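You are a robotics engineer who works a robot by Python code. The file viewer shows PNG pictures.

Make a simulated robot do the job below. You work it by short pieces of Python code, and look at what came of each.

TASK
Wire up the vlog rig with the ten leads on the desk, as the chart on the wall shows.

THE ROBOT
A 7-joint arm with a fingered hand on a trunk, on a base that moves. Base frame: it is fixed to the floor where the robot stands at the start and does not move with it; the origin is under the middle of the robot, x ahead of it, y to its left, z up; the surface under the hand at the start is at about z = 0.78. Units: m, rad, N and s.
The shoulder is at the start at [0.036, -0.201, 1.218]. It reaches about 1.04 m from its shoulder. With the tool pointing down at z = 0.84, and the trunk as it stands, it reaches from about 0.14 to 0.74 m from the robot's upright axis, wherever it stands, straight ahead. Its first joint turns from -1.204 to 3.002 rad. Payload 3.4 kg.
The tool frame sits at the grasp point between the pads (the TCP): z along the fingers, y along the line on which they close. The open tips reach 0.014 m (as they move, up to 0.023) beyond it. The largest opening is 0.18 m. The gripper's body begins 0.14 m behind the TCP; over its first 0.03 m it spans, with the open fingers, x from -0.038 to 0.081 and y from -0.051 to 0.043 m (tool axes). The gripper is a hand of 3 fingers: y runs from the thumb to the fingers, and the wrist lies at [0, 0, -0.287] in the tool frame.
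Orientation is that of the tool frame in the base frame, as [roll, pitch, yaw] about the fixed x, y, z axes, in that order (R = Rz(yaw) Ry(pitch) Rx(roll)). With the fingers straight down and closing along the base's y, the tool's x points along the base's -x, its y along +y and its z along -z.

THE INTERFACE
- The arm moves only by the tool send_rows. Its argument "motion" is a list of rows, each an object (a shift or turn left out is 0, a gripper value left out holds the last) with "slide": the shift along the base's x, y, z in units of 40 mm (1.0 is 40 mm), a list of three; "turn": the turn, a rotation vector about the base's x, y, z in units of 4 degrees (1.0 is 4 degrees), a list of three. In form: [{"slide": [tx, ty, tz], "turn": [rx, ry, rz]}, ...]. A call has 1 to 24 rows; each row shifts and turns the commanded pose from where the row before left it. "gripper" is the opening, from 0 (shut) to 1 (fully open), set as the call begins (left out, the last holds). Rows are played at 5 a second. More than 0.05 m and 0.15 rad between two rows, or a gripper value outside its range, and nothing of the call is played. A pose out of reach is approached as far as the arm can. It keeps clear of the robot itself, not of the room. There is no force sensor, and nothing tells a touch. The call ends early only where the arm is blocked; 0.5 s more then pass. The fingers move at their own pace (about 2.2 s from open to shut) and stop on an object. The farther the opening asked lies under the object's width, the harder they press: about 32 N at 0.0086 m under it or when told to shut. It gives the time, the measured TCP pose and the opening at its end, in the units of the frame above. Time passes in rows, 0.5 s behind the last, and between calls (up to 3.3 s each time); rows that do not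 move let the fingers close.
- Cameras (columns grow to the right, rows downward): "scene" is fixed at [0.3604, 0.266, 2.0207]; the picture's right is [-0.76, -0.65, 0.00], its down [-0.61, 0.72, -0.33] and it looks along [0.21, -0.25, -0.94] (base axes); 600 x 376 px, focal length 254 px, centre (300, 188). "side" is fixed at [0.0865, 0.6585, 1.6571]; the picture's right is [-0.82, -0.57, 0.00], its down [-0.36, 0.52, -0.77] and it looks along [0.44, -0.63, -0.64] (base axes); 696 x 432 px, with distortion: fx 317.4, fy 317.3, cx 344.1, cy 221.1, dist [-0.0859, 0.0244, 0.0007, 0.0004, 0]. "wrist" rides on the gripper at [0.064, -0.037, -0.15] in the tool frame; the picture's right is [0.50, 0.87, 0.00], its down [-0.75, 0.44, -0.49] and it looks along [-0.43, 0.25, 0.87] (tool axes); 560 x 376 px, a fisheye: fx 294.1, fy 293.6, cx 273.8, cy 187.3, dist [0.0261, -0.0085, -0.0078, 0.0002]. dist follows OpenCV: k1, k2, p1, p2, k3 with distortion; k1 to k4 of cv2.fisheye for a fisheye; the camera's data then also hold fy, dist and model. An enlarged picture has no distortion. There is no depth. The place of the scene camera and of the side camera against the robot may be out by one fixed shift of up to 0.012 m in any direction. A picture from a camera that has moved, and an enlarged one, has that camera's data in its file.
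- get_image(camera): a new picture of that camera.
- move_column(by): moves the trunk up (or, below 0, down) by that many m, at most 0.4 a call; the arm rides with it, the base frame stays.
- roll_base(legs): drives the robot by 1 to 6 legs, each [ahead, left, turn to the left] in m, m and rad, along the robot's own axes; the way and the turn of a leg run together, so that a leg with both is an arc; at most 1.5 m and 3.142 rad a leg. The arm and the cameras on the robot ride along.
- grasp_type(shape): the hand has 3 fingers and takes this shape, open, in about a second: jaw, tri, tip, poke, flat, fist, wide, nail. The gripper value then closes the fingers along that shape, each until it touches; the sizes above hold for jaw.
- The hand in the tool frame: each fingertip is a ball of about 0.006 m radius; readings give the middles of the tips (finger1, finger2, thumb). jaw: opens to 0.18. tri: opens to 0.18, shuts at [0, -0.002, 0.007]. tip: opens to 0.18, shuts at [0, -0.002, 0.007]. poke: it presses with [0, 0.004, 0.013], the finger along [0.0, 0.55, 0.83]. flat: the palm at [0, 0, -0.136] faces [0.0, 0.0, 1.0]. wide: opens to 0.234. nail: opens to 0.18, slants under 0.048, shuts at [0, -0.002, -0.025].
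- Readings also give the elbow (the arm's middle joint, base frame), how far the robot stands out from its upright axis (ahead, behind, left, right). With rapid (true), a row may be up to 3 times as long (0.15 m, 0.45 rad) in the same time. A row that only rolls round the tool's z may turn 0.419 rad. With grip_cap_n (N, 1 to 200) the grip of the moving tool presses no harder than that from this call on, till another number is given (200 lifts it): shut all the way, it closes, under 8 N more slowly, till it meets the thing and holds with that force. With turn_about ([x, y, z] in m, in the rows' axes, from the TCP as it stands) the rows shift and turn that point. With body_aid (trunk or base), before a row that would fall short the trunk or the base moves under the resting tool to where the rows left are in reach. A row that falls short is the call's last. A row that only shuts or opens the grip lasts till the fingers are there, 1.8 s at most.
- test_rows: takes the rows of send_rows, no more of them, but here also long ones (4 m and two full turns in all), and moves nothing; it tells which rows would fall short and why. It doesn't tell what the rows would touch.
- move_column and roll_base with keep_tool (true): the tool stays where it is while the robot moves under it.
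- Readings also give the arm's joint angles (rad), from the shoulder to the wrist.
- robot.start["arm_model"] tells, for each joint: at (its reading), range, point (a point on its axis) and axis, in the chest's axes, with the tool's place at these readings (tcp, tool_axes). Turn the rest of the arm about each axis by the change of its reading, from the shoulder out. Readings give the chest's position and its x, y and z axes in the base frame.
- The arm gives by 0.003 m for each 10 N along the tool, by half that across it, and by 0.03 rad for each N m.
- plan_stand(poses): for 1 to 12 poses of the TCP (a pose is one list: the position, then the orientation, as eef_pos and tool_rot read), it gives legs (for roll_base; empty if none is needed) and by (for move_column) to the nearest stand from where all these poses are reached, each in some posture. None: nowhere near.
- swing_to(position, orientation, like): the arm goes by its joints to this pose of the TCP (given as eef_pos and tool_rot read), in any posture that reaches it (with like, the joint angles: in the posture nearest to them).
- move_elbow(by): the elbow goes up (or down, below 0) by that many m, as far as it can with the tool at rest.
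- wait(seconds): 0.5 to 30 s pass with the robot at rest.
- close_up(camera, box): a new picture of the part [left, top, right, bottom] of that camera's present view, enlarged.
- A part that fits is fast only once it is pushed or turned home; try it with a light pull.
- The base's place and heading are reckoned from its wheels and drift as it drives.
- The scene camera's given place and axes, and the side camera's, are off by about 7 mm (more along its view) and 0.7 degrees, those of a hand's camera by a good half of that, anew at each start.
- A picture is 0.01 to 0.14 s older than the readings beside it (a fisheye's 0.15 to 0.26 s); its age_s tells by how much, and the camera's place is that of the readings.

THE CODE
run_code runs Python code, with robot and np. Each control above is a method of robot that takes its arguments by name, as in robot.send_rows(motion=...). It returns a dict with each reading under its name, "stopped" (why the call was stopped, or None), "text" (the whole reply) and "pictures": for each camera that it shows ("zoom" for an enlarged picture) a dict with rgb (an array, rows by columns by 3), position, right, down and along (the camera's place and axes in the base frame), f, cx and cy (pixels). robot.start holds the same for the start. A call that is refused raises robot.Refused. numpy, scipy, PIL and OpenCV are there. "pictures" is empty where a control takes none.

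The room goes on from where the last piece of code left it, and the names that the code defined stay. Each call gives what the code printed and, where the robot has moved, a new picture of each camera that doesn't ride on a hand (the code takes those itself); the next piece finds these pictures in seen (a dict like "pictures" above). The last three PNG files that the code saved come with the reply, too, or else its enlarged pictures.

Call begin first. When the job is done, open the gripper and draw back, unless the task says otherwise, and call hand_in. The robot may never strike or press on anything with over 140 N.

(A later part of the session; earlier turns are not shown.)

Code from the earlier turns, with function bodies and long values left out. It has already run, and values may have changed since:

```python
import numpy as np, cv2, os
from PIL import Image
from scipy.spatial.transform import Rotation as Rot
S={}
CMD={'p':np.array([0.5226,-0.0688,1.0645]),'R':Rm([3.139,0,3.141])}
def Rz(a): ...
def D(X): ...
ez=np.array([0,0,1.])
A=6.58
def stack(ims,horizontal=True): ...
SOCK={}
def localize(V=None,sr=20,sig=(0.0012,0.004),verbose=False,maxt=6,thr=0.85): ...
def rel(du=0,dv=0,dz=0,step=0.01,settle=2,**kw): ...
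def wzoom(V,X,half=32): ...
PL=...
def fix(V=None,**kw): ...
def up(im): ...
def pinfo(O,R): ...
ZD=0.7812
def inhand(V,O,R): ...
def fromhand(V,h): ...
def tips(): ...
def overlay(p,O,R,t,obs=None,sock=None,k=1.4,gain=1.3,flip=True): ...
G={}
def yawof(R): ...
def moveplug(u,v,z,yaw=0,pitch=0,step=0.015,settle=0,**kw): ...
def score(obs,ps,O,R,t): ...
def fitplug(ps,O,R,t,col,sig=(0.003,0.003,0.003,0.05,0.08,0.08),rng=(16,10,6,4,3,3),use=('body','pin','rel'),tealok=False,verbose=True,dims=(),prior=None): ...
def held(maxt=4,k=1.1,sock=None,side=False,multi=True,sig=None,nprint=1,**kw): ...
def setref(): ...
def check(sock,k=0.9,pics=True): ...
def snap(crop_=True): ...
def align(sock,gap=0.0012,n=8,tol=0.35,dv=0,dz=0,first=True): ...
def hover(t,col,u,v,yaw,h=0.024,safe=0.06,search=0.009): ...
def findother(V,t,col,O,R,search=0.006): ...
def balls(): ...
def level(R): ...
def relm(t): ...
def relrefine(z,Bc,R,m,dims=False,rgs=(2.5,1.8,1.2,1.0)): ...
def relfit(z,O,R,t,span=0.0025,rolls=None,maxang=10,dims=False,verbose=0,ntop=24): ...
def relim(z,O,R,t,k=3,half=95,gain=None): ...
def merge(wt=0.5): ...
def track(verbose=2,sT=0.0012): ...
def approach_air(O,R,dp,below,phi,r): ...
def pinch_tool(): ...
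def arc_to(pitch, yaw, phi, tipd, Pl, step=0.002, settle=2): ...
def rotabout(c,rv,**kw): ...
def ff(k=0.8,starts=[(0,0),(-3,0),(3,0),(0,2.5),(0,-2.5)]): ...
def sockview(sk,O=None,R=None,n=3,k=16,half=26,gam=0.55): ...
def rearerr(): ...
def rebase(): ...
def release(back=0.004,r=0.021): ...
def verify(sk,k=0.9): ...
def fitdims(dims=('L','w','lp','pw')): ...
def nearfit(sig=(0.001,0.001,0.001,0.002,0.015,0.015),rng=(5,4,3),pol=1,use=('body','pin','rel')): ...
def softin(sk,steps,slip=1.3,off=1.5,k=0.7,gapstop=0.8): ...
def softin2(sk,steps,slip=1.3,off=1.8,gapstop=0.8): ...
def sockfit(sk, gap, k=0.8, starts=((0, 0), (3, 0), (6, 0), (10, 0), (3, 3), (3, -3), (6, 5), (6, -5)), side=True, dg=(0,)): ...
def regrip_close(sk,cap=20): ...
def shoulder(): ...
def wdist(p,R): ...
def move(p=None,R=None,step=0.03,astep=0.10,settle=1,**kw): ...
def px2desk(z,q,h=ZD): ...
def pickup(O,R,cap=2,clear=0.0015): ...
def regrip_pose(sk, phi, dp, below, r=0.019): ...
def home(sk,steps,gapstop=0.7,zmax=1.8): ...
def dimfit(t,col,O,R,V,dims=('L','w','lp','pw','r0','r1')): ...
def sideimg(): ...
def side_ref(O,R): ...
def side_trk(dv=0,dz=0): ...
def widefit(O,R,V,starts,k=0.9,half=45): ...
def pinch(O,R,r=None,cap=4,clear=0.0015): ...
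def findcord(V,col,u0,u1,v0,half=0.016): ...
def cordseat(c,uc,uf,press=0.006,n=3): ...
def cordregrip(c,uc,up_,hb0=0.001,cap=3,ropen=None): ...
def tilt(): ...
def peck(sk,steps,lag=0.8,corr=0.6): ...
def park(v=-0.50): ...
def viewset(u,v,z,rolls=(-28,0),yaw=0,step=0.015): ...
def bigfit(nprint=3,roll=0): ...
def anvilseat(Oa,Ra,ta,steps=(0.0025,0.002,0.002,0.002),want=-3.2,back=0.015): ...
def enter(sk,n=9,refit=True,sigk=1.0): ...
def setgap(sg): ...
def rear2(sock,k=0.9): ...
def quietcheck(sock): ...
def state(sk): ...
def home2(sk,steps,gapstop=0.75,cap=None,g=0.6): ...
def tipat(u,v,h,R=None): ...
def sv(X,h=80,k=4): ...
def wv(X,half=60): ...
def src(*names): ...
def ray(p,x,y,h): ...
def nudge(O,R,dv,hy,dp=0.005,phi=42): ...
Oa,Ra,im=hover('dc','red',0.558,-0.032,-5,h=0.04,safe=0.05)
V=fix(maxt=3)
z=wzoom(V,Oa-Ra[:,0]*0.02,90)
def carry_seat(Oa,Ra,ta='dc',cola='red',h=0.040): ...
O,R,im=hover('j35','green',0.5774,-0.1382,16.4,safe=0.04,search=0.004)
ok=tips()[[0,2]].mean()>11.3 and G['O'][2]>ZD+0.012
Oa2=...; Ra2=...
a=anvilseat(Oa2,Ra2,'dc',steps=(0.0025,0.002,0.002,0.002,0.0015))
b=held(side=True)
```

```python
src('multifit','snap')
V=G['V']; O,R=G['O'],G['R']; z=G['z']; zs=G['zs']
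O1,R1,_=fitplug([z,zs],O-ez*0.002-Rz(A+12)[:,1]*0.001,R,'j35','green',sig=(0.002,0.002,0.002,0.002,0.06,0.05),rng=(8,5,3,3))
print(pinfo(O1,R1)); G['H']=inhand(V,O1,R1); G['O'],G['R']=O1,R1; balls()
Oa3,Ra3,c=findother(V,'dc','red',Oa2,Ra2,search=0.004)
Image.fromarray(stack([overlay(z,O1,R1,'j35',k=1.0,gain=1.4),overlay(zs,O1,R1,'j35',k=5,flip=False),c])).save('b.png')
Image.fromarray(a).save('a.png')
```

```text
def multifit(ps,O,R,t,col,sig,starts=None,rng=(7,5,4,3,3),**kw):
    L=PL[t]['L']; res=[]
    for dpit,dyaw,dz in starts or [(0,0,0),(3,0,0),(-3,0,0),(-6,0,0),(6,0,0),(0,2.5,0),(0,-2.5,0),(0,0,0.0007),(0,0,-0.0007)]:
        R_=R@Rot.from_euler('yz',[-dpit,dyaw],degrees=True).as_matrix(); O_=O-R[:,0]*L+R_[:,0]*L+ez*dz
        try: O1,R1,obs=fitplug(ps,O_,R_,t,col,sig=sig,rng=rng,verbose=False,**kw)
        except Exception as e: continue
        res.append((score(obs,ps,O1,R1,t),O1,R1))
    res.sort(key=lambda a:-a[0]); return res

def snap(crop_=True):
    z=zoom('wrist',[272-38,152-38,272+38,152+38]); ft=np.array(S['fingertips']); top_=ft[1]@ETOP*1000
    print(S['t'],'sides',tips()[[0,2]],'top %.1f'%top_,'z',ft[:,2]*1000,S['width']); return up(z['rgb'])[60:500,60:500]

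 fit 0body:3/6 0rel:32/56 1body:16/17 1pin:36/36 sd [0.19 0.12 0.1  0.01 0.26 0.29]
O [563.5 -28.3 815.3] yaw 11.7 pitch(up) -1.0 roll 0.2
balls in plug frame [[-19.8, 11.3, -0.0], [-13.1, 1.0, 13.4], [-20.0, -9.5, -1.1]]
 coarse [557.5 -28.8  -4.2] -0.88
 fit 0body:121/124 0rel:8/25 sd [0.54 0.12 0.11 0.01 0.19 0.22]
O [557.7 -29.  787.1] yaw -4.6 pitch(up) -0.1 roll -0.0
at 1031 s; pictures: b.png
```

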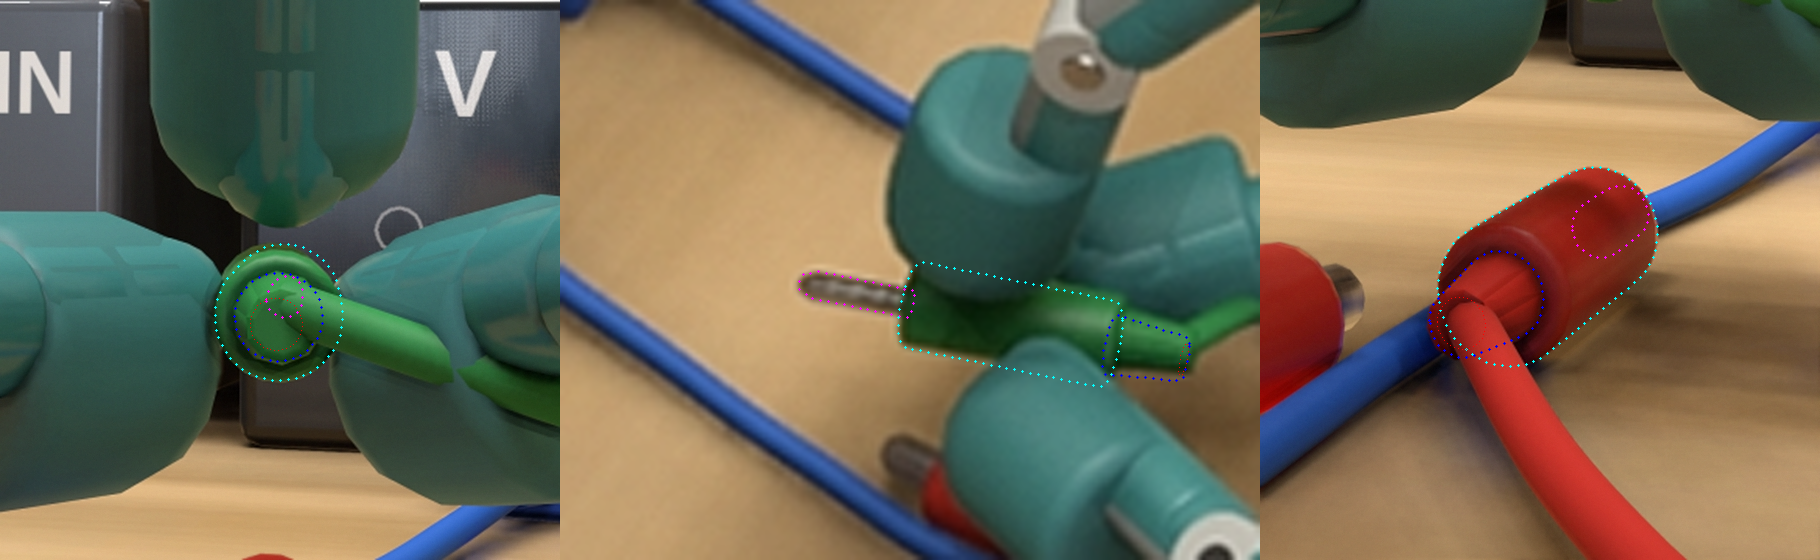

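```python
def anvilseat(Oa,Ra,ta,steps=(0.0025,0.002,0.002,0.002),want=-3.2,back=0.015,tol=0.0003):
    t=G['t']; m=PL[t]; yaw=yawof(Ra); a=Rz(A+yaw)[:,0]; nrm=Rz(A+yaw)[:,1]; z=ZD+PL[ta]['h']+m['h']/2; C=Oa-a*back; Od=D(C+a*m['dp'])
    moveplug(Od[0],Od[1],z+0.006,yaw,step=0.006,settle=3); fix(maxt=3)
    moveplug(Od[0],Od[1],z+0.0015,yaw,step=0.003,settle=3)
    for i in range(4):
        V=fix(maxt=3); O,R=fromhand(V,G['H']); P_=O-R[:,0]*m['dp']; e=(P_-C)@nrm; print('  off anvil %.2f  h %.2f'%(e*1000,(P_[2]-z)*1000))
        if abs(e)<tol or i==3: break
        move(CMD['p']-nrm*e*0.9,CMD['R'],settle=2)
    ims=[snap()]; rel(dz=-(P_[2]-z),step=0.001,settle=0); H0=G['H']
    for dz in steps:
        rel(dz=-dz,step=0.001,settle=2); V=localize(maxt=3); O,R=fromhand(V,H0); P_=O-R[:,0]*m['dp']; sink=z-P_[2]
        G['H']=inhand(V,O+ez*max(sink-0.0005,0),R); bz=((np.array(S['fingertips'])-G['H'][0])@G['H'][1]*1000)[[0,2],2].mean()
        print('  hand sank %.2f off anvil %.2f pads at %.1f'%(sink*1000,(P_-C)@nrm*1000,bz)); ims.append(snap())
        if bz<want: break
    return stack(ims)
a=anvilseat(Oa3,Ra3,'dc',steps=(0.0025,0.002,0.002),back=0.013)
Image.fromarray(a).save('a1.png')
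rel(dz=0.005,step=0.002,settle=0); rel(dz=0.02,step=0.006)
b=held(side=True); balls(); Image.fromarray(b).save('b.png')
```

```text
off anvil -1.27  h 1.82
  off anvil -0.54  h 1.51
  off anvil 0.47  h 1.48
  off anvil 0.62  h 1.34
1036.4 sides [11.7 11.3] top 10.7 z [7.1 6.7 7. ] 0.0127
  hand sank 1.46 off anvil 0.30 pads at -1.5
1038.1 sides [11.7 11.3] top 10.7 z [7.1 6.7 7. ] 0.0127
  hand sank 3.62 off anvil 0.39 pads at -3.3
1039.0 sides [11.7 10. ] top 10.7 z [7.1 6.7 7.3] 0.0126
1041.4 sc 214 O [563.9 -28.1 819.9] yaw -1.9 pitch(up) 0.2 roll 0.1 [11.7 10.7 11.4] n 97
balls in plug frame [[-18.9, 11.2, -2.5], [-12.6, 0.5, 10.8], [-20.0, -9.9, -3.3]]
at 1041 s; pictures: scene, side, a1.png, b.png
```

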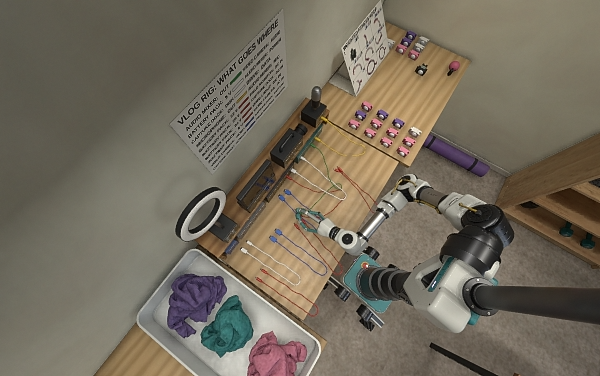

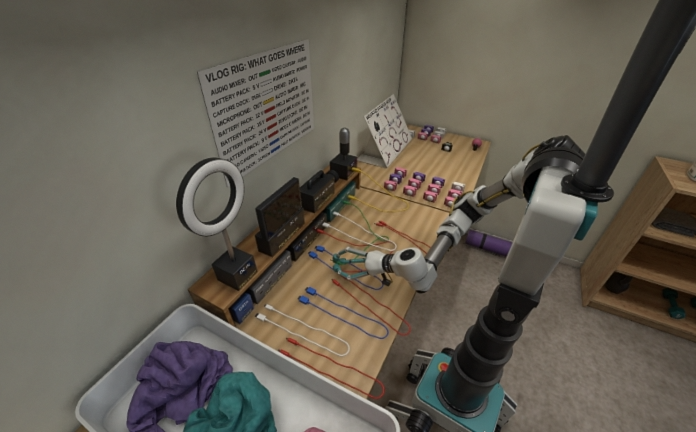

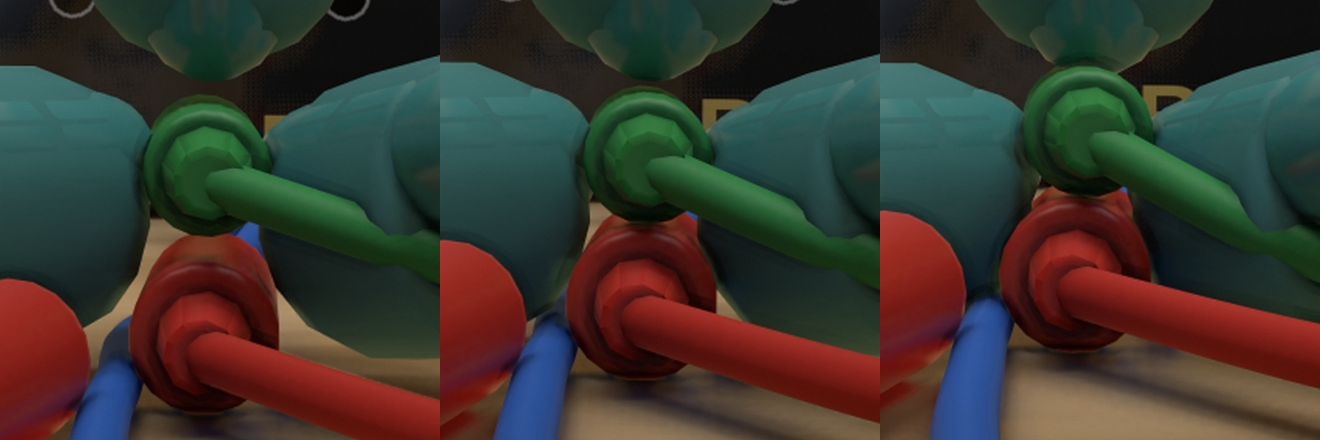

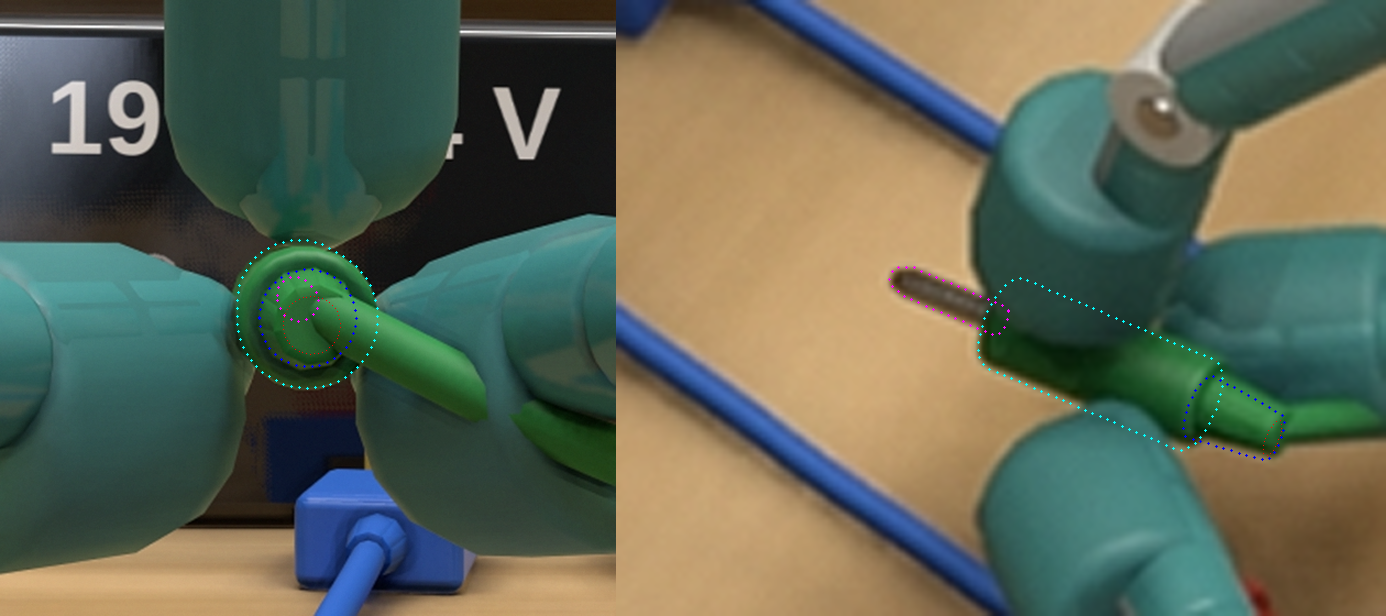

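```python
moveplug(0.58,-0.08,0.86,0,step=0.012); moveplug(0.61,-0.2,0.905,0,step=0.012)
viewset(0.645,-0.278,0.932,step=0.012); im=bigfit(); Image.fromarray(im).save('a.png')
```

```text
n [107, 103]
 fit 0body:17/22 0rel:47/56 1body:17/17 1pin:10/10 2body:6/6 2pin:10/11 sd [0.19 0.16 0.09 0.01 0.23 0.37]
sc 191 O [ 643.9 -277.9  929.4] yaw 1.7 pitch(up) -6.5 roll 0.7
sc 170 O [ 643.8 -277.8  929.5] yaw 2.0 pitch(up) -6.4 roll -0.1
sc 160 O [ 644.  -278.   929.4] yaw 1.4 pitch(up) -6.6 roll 0.4
balls in plug frame [[-18.1, 10.8, -2.5], [-13.8, -0.1, 11.4], [-19.9, -10.2, -3.4]]
tilt 68.7
at 1052 s; pictures: scene, side, a.png
```

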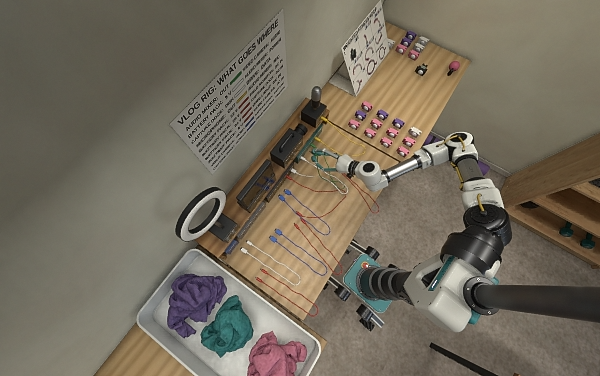

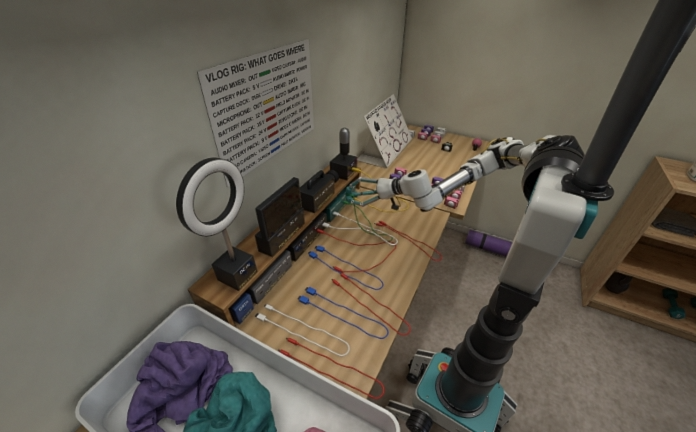

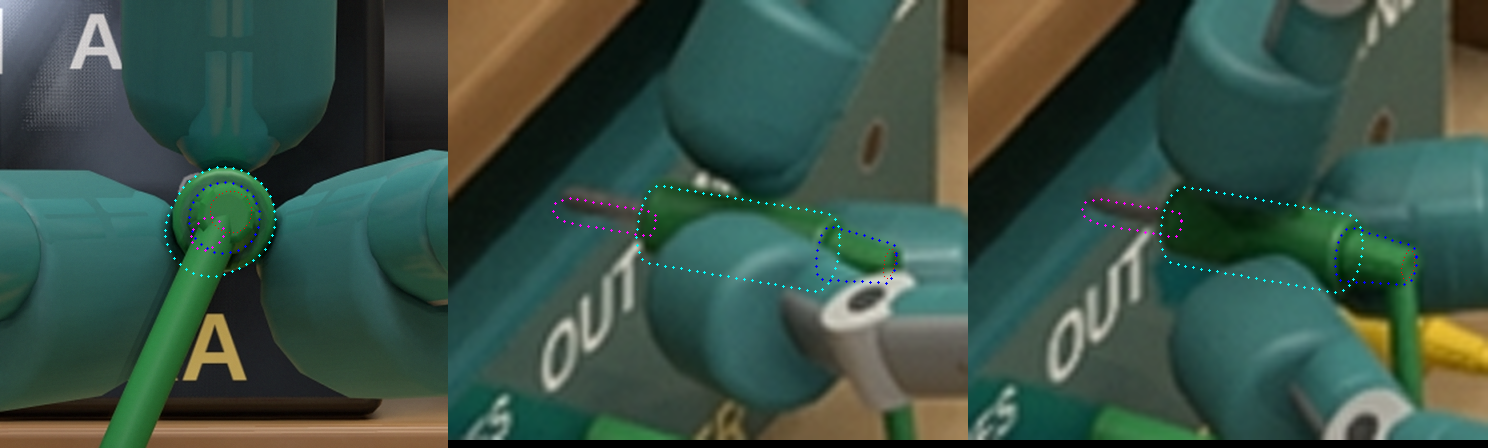

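```python
Oh,Rh=G['H']; P_=Oh-Rh[:,0]*0.019; Rh=Rh@Rot.from_euler('y',-4,degrees=True).as_matrix(); G['H']=(P_+Rh[:,0]*0.019,Rh)
viewset(0.585,-0.23,0.925,step=0.012); im=bigfit(); Image.fromarray(im).save('a.png')
```

```text
n [102, 131]
 fit 0body:16/17 0rel:31/45 1body:30/32 1pin:29/31 2body:14/14 2pin:17/21 sd [0.17 0.21 0.1  0.01 0.26 0.48]
sc 353 O [ 584.5 -230.9  924.2] yaw -0.4 pitch(up) -4.6 roll -0.0
sc 352 O [ 584.5 -230.9  924.2] yaw -0.4 pitch(up) -4.7 roll -0.3
sc 349 O [ 584.7 -230.4  924.3] yaw 3.9 pitch(up) -2.7 roll -0.2
balls in plug frame [[-18.1, 10.8, -2.5], [-13.9, -0.3, 11.2], [-19.4, -8.8, -4.1]]
tilt 69.3
at 1058 s; pictures: scene, side, a.png
```

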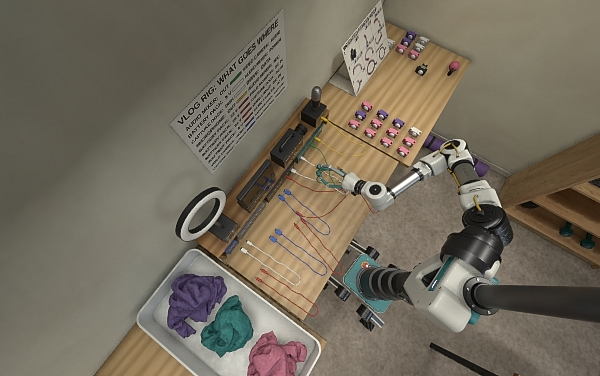

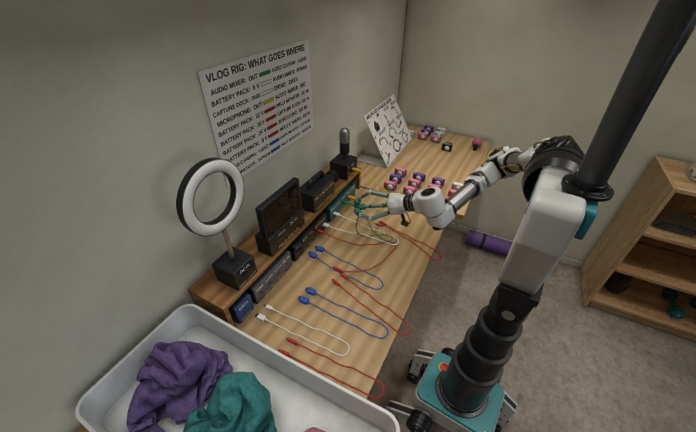

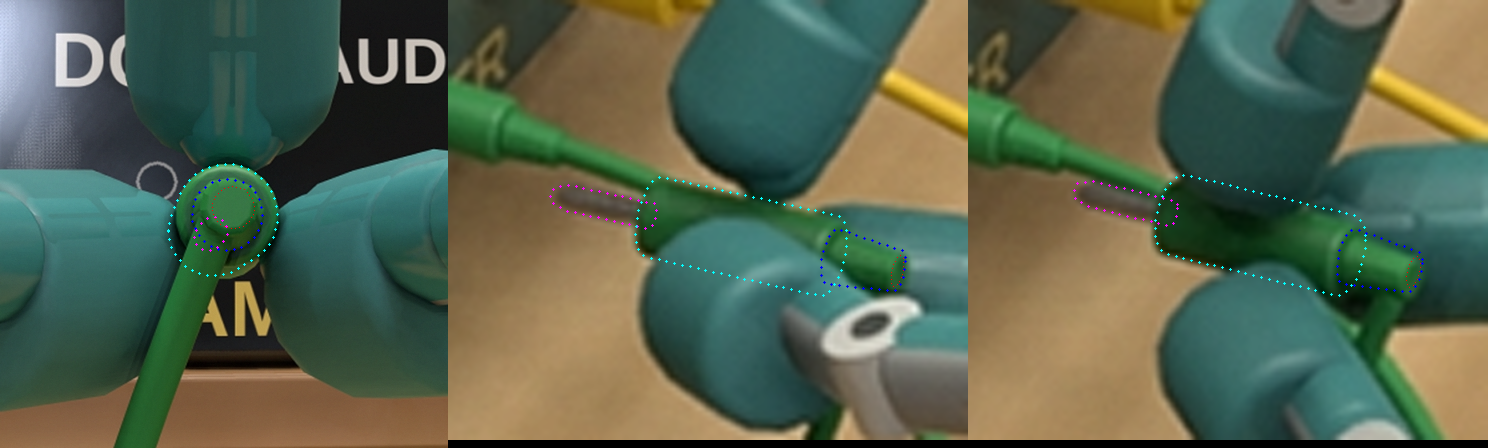

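```python
sk='cam.AUDIO'
moveplug(0.645,-0.278,0.931,0,step=0.012,settle=2); check(sk,pics=False)
align(sk,gap=0.002,n=3,tol=0.4); a=check(sk); print('tilt',tilt())
O1,R1=nearfit()
Image.fromarray(a).save('a.png'); Image.fromarray(sockview(sk,G['O'],G['R'],half=28,k=11)).save('b.png')
```

```text
1059.5 tip [-56.54   3.61  -1.48] gap 70.2 ypr 0.0 -0.2 -0.1 rear shift left 0.01 up -0.12 (0.94) [11.7 10.7 10.8] n 98
1061.8 tip [-8.74 -2.2  -0.22] gap 22.4 ypr 0.1 0.0 -0.1 rear shift left -0.01 up -0.17 (0.82) [11.7 10.7 10.8] n 66
1063.1 tip [-5.9  -0.8   0.21] gap 19.6 ypr 0.1 0.0 -0.1 rear shift left -0.01 up -0.18 (0.80) [11.7 10.7 10.8] n 65
1064.2 tip [-2.58  0.08  0.05] gap 16.3 ypr 0.1 -0.0 -0.1 rear shift left -0.01 up -0.17 (0.83) [11.7 10.7 10.8] n 65
1064.2 tip [-2.58  0.08  0.05] gap 16.3 ypr 0.1 -0.0 -0.1 rear shift left -0.01 up -0.17 (0.83) [11.7 10.7 10.8] n 65
tilt 69.2965353761489
 fit 0body:12/14 0rel:63/70 1body:16/16 1pin:16/25 sd [0.23 0.26 0.19 0.01 0.46 0.59]
O [ 696.  -278.4  931.8] yaw -0.8 pitch(up) 0.6 roll -0.0 tip [-2.48 -0.65  0.38]
at 1064 s; pictures: scene, side, a.png, b.png
```

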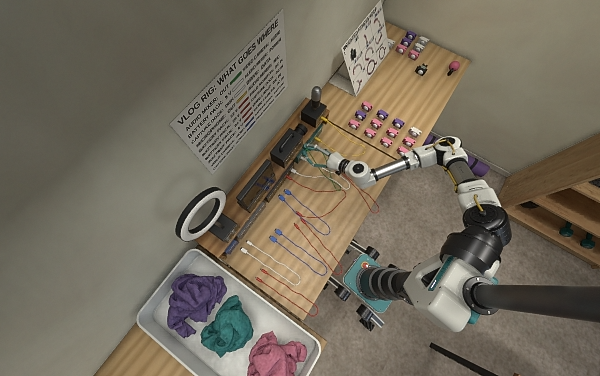

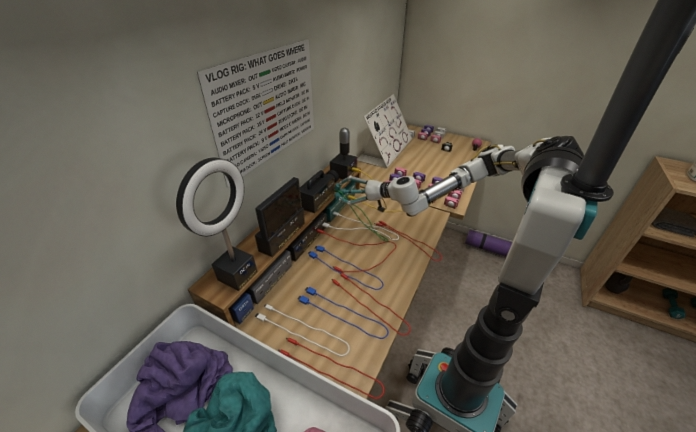

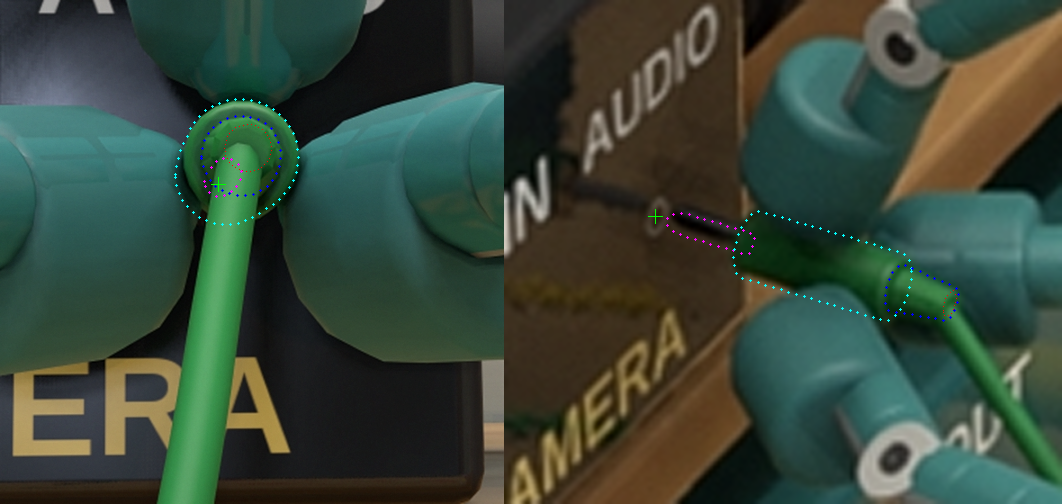

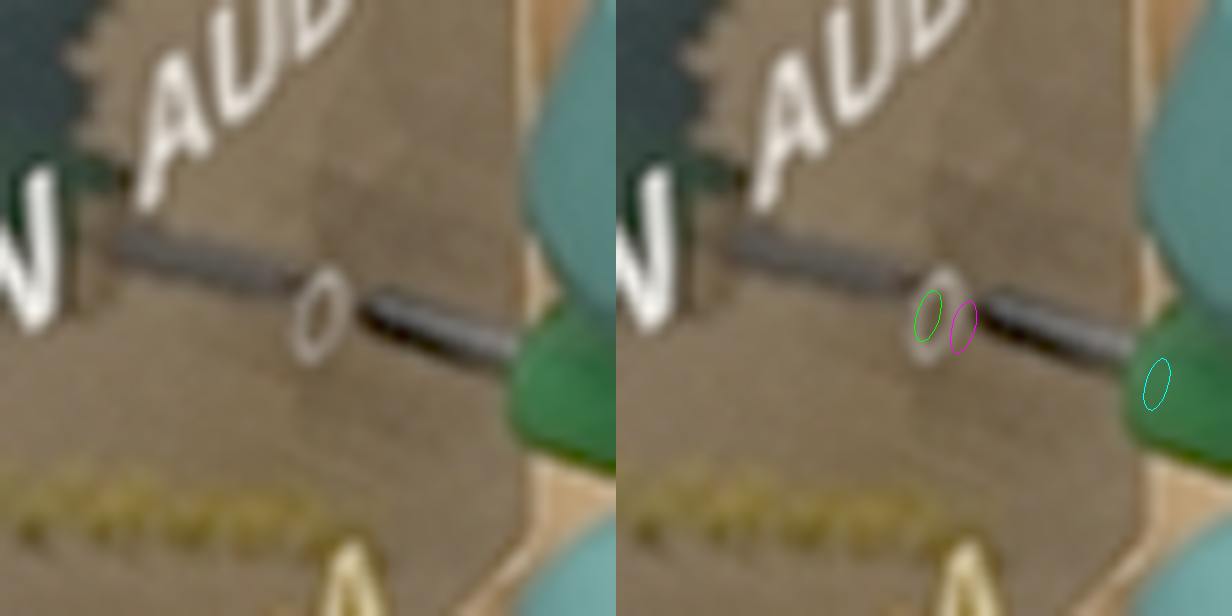

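```python
O,R=G['O'],G['R']; t='j35'; L=PL[t]['L']; res=[]
for dp_,dy in [(0,0),(2,0),(0,-2),(2,-2),(3,-1),(1,-3),(4,0),(0,-4),(3,-3)]:
    R_=R@Rot.from_euler('yz',[-dp_,dy],degrees=True).as_matrix(); O_=O-R[:,0]*L+R_[:,0]*L
    try:
        O1,R1,obs=fitplug([G['z'],G['zs']],O_,R_,t,'green',sig=(0.002,0.002,0.002,0.002,0.06,0.06),rng=(5,4,3),verbose=False)
        res.append((score(obs,[G['z'],G['zs']],O1,R1,t),O1,R1)); print(dp_,dy,int(res[-1][0]),pinfo(O1,R1),((D(O1+R1[:,0]*PL[t]['lp'])-SOCK[sk])*1000).round(2))
    except Exception as e: print(e)
res.sort(key=lambda a:-a[0]); _,O1,R1=res[0]
zz=G['z']; im=overlay(zz,O1,R1,t,k=1.6,gain=1.8)
Image.fromarray(stack([im,sockview(sk,O1,R1,half=28,k=11)[:,616:]])).save('a.png')
```

```text
0 0 153 O [ 696.2 -279.   931.6] yaw -2.2 pitch(up) 0.0 roll -0.1 [-2.24 -1.52  0.  ]
2 0 166 O [ 696.  -278.6  932. ] yaw -1.3 pitch(up) 1.0 roll -0.0 [-2.44 -0.97  0.62]
0 -2 158 O [ 696.2 -279.   931.6] yaw -2.2 pitch(up) 0.0 roll -0.1 [-2.24 -1.57  0.  ]
2 -2 171 O [ 696.2 -279.   931.7] yaw -2.2 pitch(up) 0.3 roll -0.0 [-2.24 -1.56  0.18]
3 -1 166 O [ 695.9 -278.4  932.2] yaw -0.9 pitch(up) 1.6 roll -0.1 [-2.5  -0.65  1.01]
1 -3 158 O [ 696.3 -279.1  931.7] yaw -2.4 pitch(up) 0.2 roll -0.1 [-2.19 -1.67  0.14]
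4 0 177 O [ 695.8 -278.2  932.4] yaw -0.3 pitch(up) 2.0 roll -0.0 [-2.61 -0.27  1.33]
0 -4 170 O [ 696.4 -279.4  931.4] yaw -3.0 pitch(up) -0.4 roll -0.0 [-2.08 -2.09 -0.27]
3 -3 166 O [ 696.1 -278.7  932. ] yaw -1.5 pitch(up) 1.0 roll -0.1 [-2.36 -1.11  0.65]
at 1064 s; pictures: a.png
```

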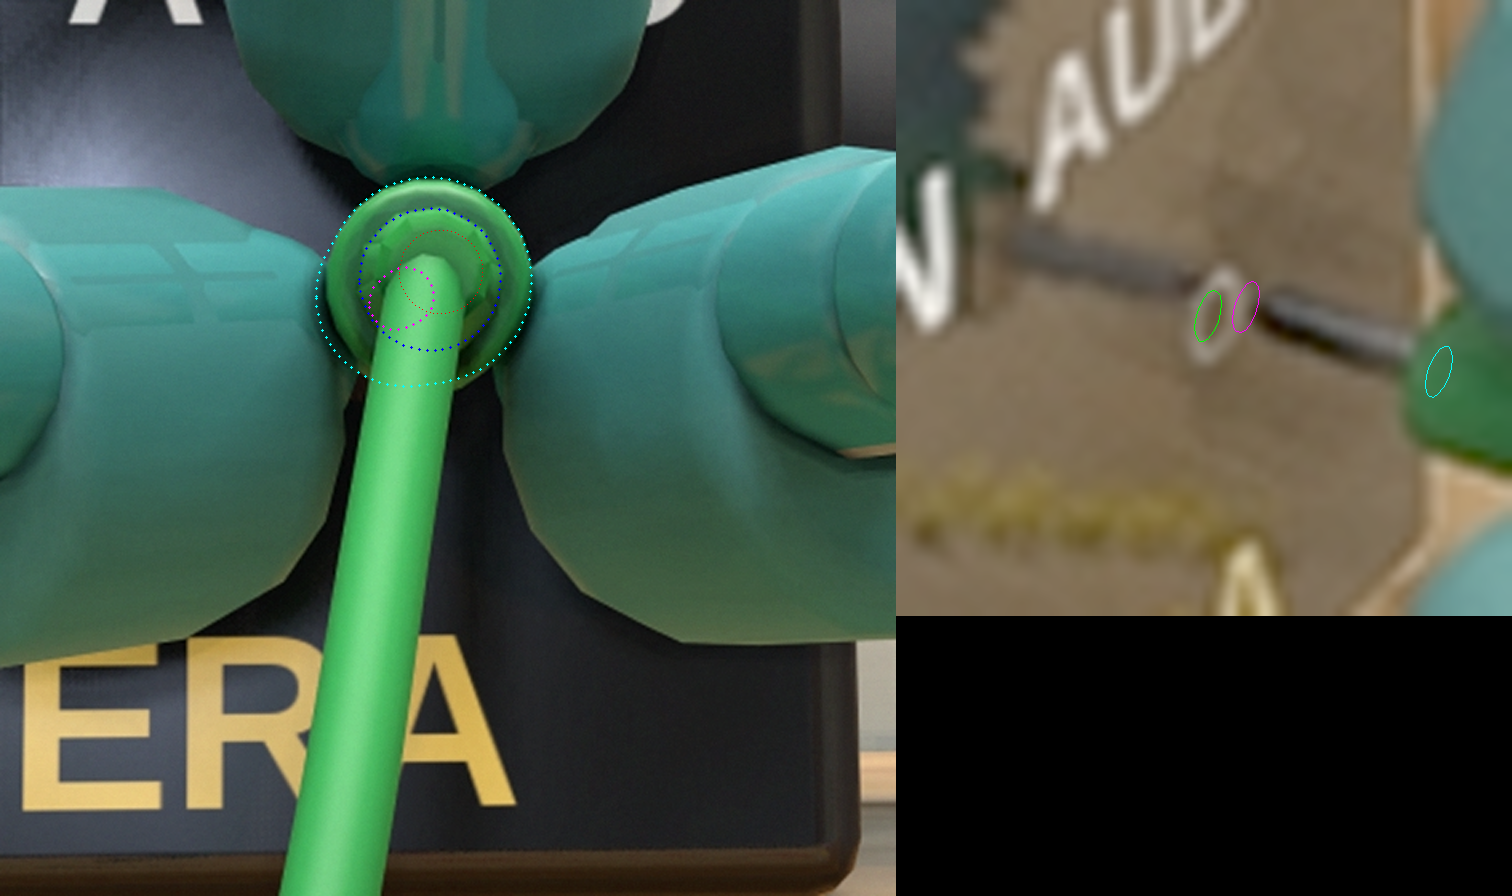

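```python
ims=[]
for sc,o,r in res:
    if round(yawof(r),1) in (-3.0,-2.4):
        ims.append(overlay(zz,o,r,t,k=2.4,gain=2.2)[180:780,340:940]); print(pinfo(o,r))
raw=cv2.resize(up(zz['rgb']),None,fx=2.4,fy=2.4,interpolation=cv2.INTER_CUBIC); raw=(np.clip(raw/160,0,1)**0.6*255).astype(np.uint8)
Image.fromarray(stack(ims+[raw[180:780,340:940]])).save('a.png')
```

```text
O [ 696.4 -279.4  931.4] yaw -3.0 pitch(up) -0.4 roll -0.0
O [ 696.3 -279.1  931.7] yaw -2.4 pitch(up) 0.2 roll -0.1
at 1064 s; pictures: a.png
```

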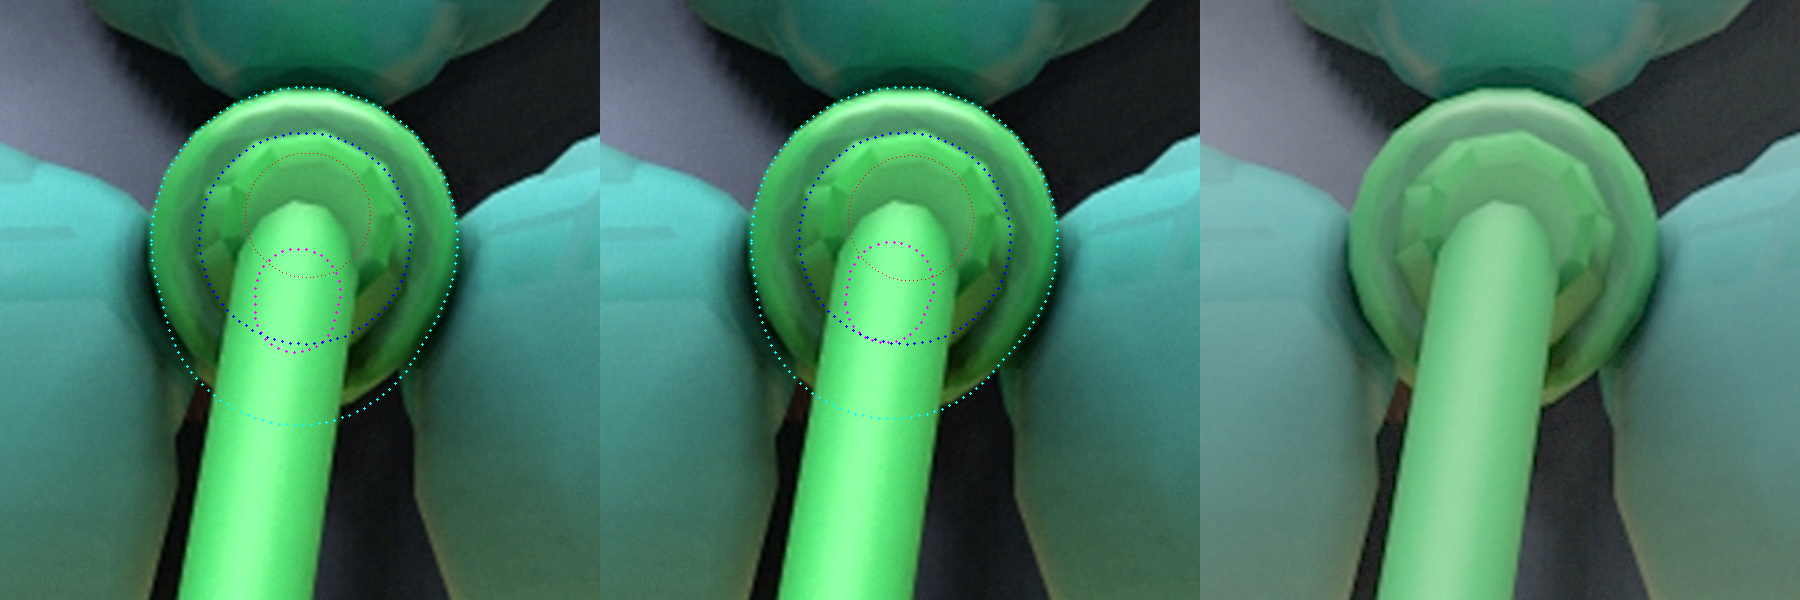

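```python
o,r=[(o,r) for sc,o,r in res if round(yawof(r),1)==-2.4][0]
B=o-r[:,0]*L; R1=Rz(A-2.7)@Rot.from_euler('y',-0.9,degrees=True).as_matrix(); O1=B+R1[:,0]*L
print(((D(O1+R1[:,0]*PL[t]['lp'])-SOCK[sk])*1000).round(2))
G['H']=inhand(G['V'],O1,R1); setref()
im=enter(sk,refit=False,n=8); Image.fromarray(im).save('a.png')
```

```text
[-2.2  -1.89  0.61]
1065.7 tip [-11.89  -0.29   0.24] gap 25.6 ypr 0.0 0.1 0.2 rear shift left -0.01 up 0.12 (0.92) [11.7 10.7 10.8] n 75
1067.2 tip [-4.67  0.06  0.16] gap 18.4 ypr 0.0 0.3 -0.1 rear shift left -0.01 up 0.04 (0.97) [11.7 10.7 10.8] n 70
1068.1 tip [-2.92 -0.62 -0.69] gap 16.6 ypr 0.0 0.3 -0.1 rear shift left 0.01 up -0.01 (0.91) [11.7 10.7 10.8] n 64
1068.8 tip [-2.   -0.33 -0.26] gap 15.7 ypr 0.0 0.3 -0.1 rear shift left -0.00 up -0.02 (0.97) [11.7 10.7 10.8] n 67
1068.8 tip [-2.   -0.33 -0.26] gap 15.7 ypr 0.0 0.3 -0.1 rear shift left -0.00 up -0.02 (0.98) [11.7 10.7 10.8] n 67
1069.5 tip [-1.52  0.61  0.05] gap 15.2 ypr 0.0 0.3 -0.1 rear shift left -0.00 up 0.03 (0.97) [11.7 10.7 10.8] n 67
1070.2 tip [-1.42  0.86  0.22] gap 15.1 ypr 0.0 0.3 -0.1 rear shift left -0.02 up 0.03 (0.95) [11.7 10.7 10.8] n 66
1070.9 tip [-1.89  0.25  0.62] gap 15.6 ypr 0.0 0.4 -0.1 rear shift left -0.01 up 0.04 (0.94) [11.7 10.7 10.8] n 67
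1071.6 tip [-1.71 -0.19  0.09] gap 15.4 ypr 0.0 0.4 -0.1 rear shift left -0.00 up 0.04 (0.95) [11.7 10.7 10.8] n 66
   SIDE gap 15.4 (moved 0.0, z 0.0) ncc 1.00
1072.5 tip [-0.71 -0.06 -0.7 ] gap 14.4 ypr 0.0 0.3 -0.1 rear shift left -0.00 up 0.00 (0.98) [11.7 10.7 10.8] n 65
   SIDE gap 14.2 (moved 1.2, z -0.7) ncc 0.99
1073.4 tip [ 0.73 -0.06 -0.08] gap 13.0 ypr 0.0 0.3 -0.1 rear shift left -0.01 up 0.02 (0.97) [11.7 10.7 10.8] n 67
   SIDE gap 13.0 (moved 2.4, z 0.1) ncc 0.99
1074.3 tip [ 1.68  0.21 -0.57] gap 12.0 ypr 0.0 0.3 -0.1 rear shift left 0.01 up -0.06 (0.97) [11.7 10.7 10.8] n 66
   SIDE gap 11.8 (moved 3.6, z -0.8) ncc 0.99
1075.2 tip [ 2.13 -0.03 -0.15] gap 11.6 ypr 0.0 0.3 -0.1 rear shift left -0.01 up -0.06 (0.97) [11.7 10.7 10.8] n 65
   SIDE gap 11.7 (moved 3.7, z -0.3) ncc 0.99
1076.1 tip [ 2.81  0.04 -0.55] gap 10.9 ypr 0.0 0.3 -0.1 rear shift left -0.01 up -0.16 (0.93) [10.9 10.7 10.8] n 64
   SIDE gap 11.1 (moved 4.3, z -0.9) ncc 0.99
1077.2 tip [ 3.56  0.28 -0.06] gap 10.1 ypr 0.0 0.3 -0.1 rear shift left 0.01 up -0.08 (0.96) [11.4 10.7 10.8] n 64
   SIDE gap 10.6 (moved 4.8, z -0.5) ncc 0.99
1078.1 tip [ 4.87 -0.25  0.74] gap 8.8 ypr 0.1 0.4 -0.1 rear shift left -0.22 up 0.80 (0.83) [11.4 10.7 10.5] n 58
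   SIDE gap 10.6 (moved 4.8, z 1.9) ncc 0.98
  blocked
balls in plug frame [[-19.7, 10.6, -2.9], [-14.2, 0.4, 11.1], [-19.8, -8.6, -4.4]]
at 1078 s; pictures: scene, side, a.png
```

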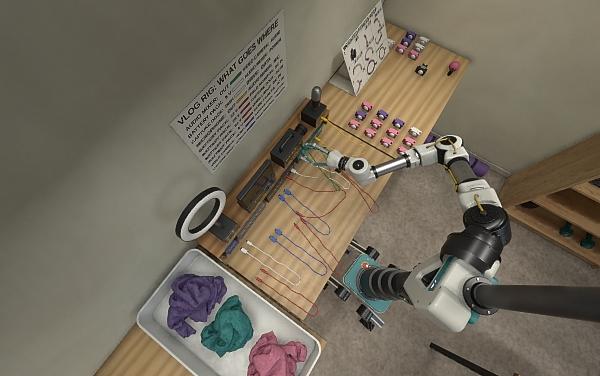

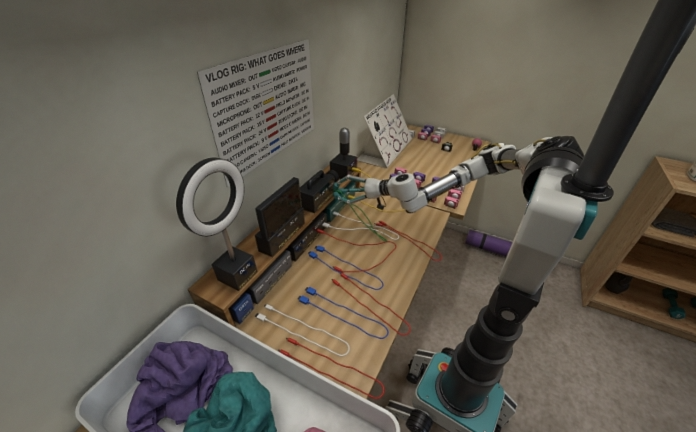

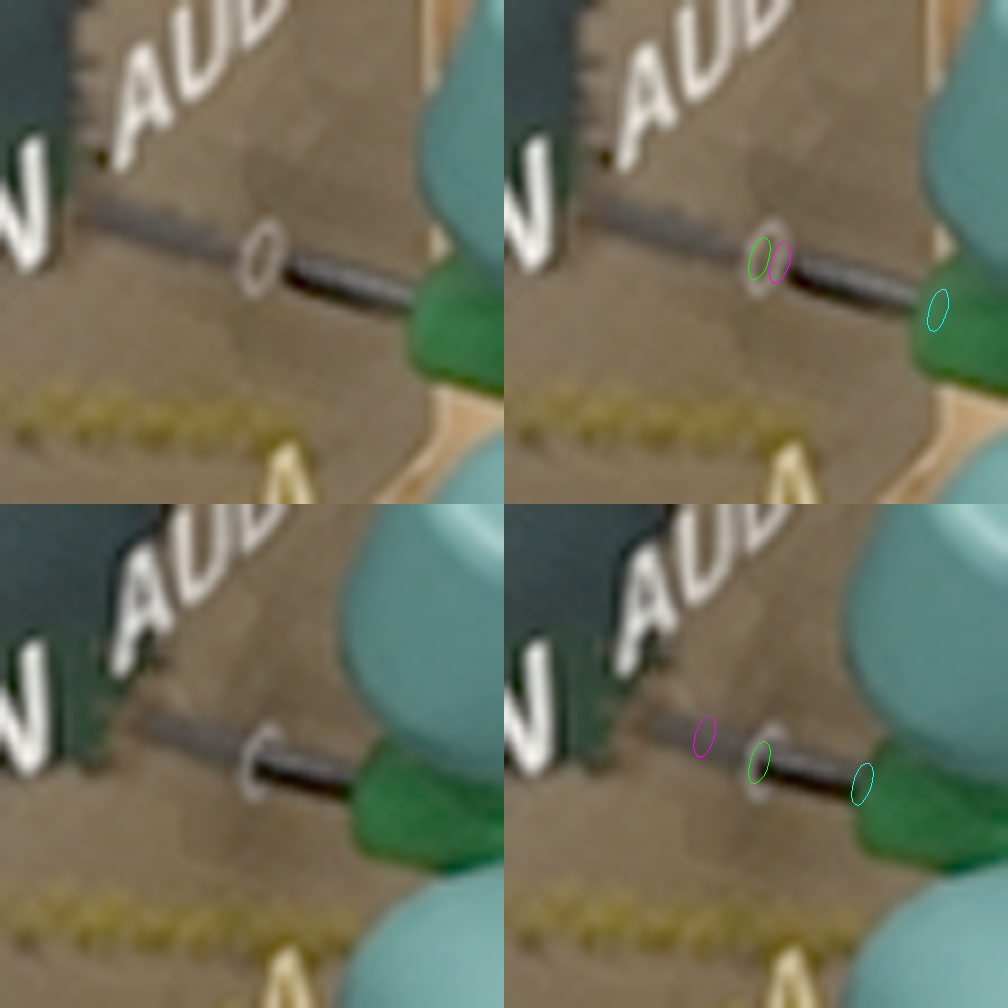

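```python
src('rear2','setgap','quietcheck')
rel(du=-0.0005,dz=-0.001,step=0.001)
ims=home2(sk,[0.002]*4,cap=16); Image.fromarray(stack(ims[-3:])).save('a.png')
```

```text
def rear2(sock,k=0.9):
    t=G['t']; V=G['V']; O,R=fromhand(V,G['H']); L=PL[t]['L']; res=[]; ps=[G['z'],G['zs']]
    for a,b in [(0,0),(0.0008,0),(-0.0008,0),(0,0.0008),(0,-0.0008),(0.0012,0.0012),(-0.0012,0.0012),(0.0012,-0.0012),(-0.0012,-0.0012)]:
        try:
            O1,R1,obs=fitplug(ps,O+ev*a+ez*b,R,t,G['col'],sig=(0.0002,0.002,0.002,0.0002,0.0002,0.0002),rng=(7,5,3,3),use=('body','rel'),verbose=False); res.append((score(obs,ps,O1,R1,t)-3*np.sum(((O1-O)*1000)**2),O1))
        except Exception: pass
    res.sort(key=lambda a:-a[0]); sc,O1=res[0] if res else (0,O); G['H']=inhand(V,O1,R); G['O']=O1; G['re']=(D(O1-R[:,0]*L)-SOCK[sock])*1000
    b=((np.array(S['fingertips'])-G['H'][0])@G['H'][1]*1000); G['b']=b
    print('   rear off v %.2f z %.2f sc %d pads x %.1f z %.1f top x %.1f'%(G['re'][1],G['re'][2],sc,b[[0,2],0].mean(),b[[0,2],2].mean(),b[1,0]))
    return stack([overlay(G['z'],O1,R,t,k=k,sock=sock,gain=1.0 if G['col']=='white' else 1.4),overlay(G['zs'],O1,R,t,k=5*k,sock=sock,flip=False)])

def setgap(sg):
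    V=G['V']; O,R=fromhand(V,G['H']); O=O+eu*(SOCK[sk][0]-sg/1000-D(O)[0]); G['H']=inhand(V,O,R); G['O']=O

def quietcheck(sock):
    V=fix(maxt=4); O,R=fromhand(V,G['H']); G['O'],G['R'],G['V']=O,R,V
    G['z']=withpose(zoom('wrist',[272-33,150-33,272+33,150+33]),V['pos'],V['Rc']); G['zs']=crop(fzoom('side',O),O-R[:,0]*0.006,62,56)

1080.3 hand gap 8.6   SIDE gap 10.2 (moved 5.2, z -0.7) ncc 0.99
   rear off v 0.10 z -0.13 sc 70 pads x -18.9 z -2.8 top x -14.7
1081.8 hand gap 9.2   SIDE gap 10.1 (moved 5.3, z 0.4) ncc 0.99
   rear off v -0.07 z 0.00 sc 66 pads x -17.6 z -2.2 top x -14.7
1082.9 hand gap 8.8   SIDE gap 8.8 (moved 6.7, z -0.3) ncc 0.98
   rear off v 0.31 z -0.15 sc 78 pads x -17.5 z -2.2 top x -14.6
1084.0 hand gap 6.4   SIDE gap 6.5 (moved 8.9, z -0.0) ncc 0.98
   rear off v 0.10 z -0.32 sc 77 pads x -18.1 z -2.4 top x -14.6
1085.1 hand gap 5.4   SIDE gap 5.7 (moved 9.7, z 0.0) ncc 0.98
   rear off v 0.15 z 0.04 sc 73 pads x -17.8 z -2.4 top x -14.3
at 1085 s; pictures: scene, side
```

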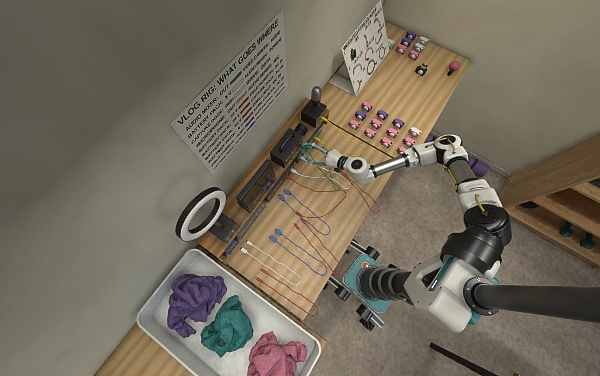

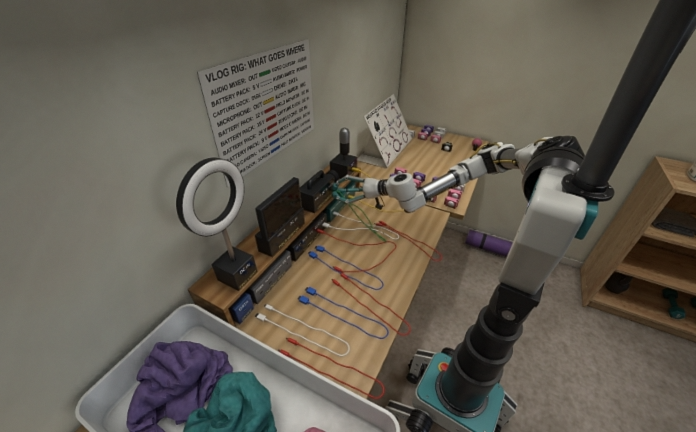

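```python
ims=home2(sk,[0.002]*6); Image.fromarray(ims[-1]).save('a.png')
```

```text
1086.4 hand gap 4.5   SIDE gap 4.8 (moved 10.6, z -0.4) ncc 0.98
   rear off v 0.24 z -0.29 sc 79 pads x -17.5 z -2.4 top x -14.0
1088.1 hand gap 3.3   SIDE gap 3.9 (moved 11.5, z -0.3) ncc 0.98
   rear off v 0.01 z -0.47 sc 58 pads x -16.8 z -2.6 top x -13.3
1089.8 hand gap 0.9   SIDE gap 1.3 (moved 14.1, z 0.8) ncc 0.98
   rear off v -0.64 z 0.18 sc 35 pads x -16.1 z -2.5 top x -12.9
1091.5 hand gap -0.1   SIDE gap -0.5 (moved 15.9, z 0.3) ncc 0.97
   rear off v -0.31 z 0.43 sc 33 pads x -16.5 z -2.7 top x -13.3
at 1091 s; pictures: scene, side, a.png
```

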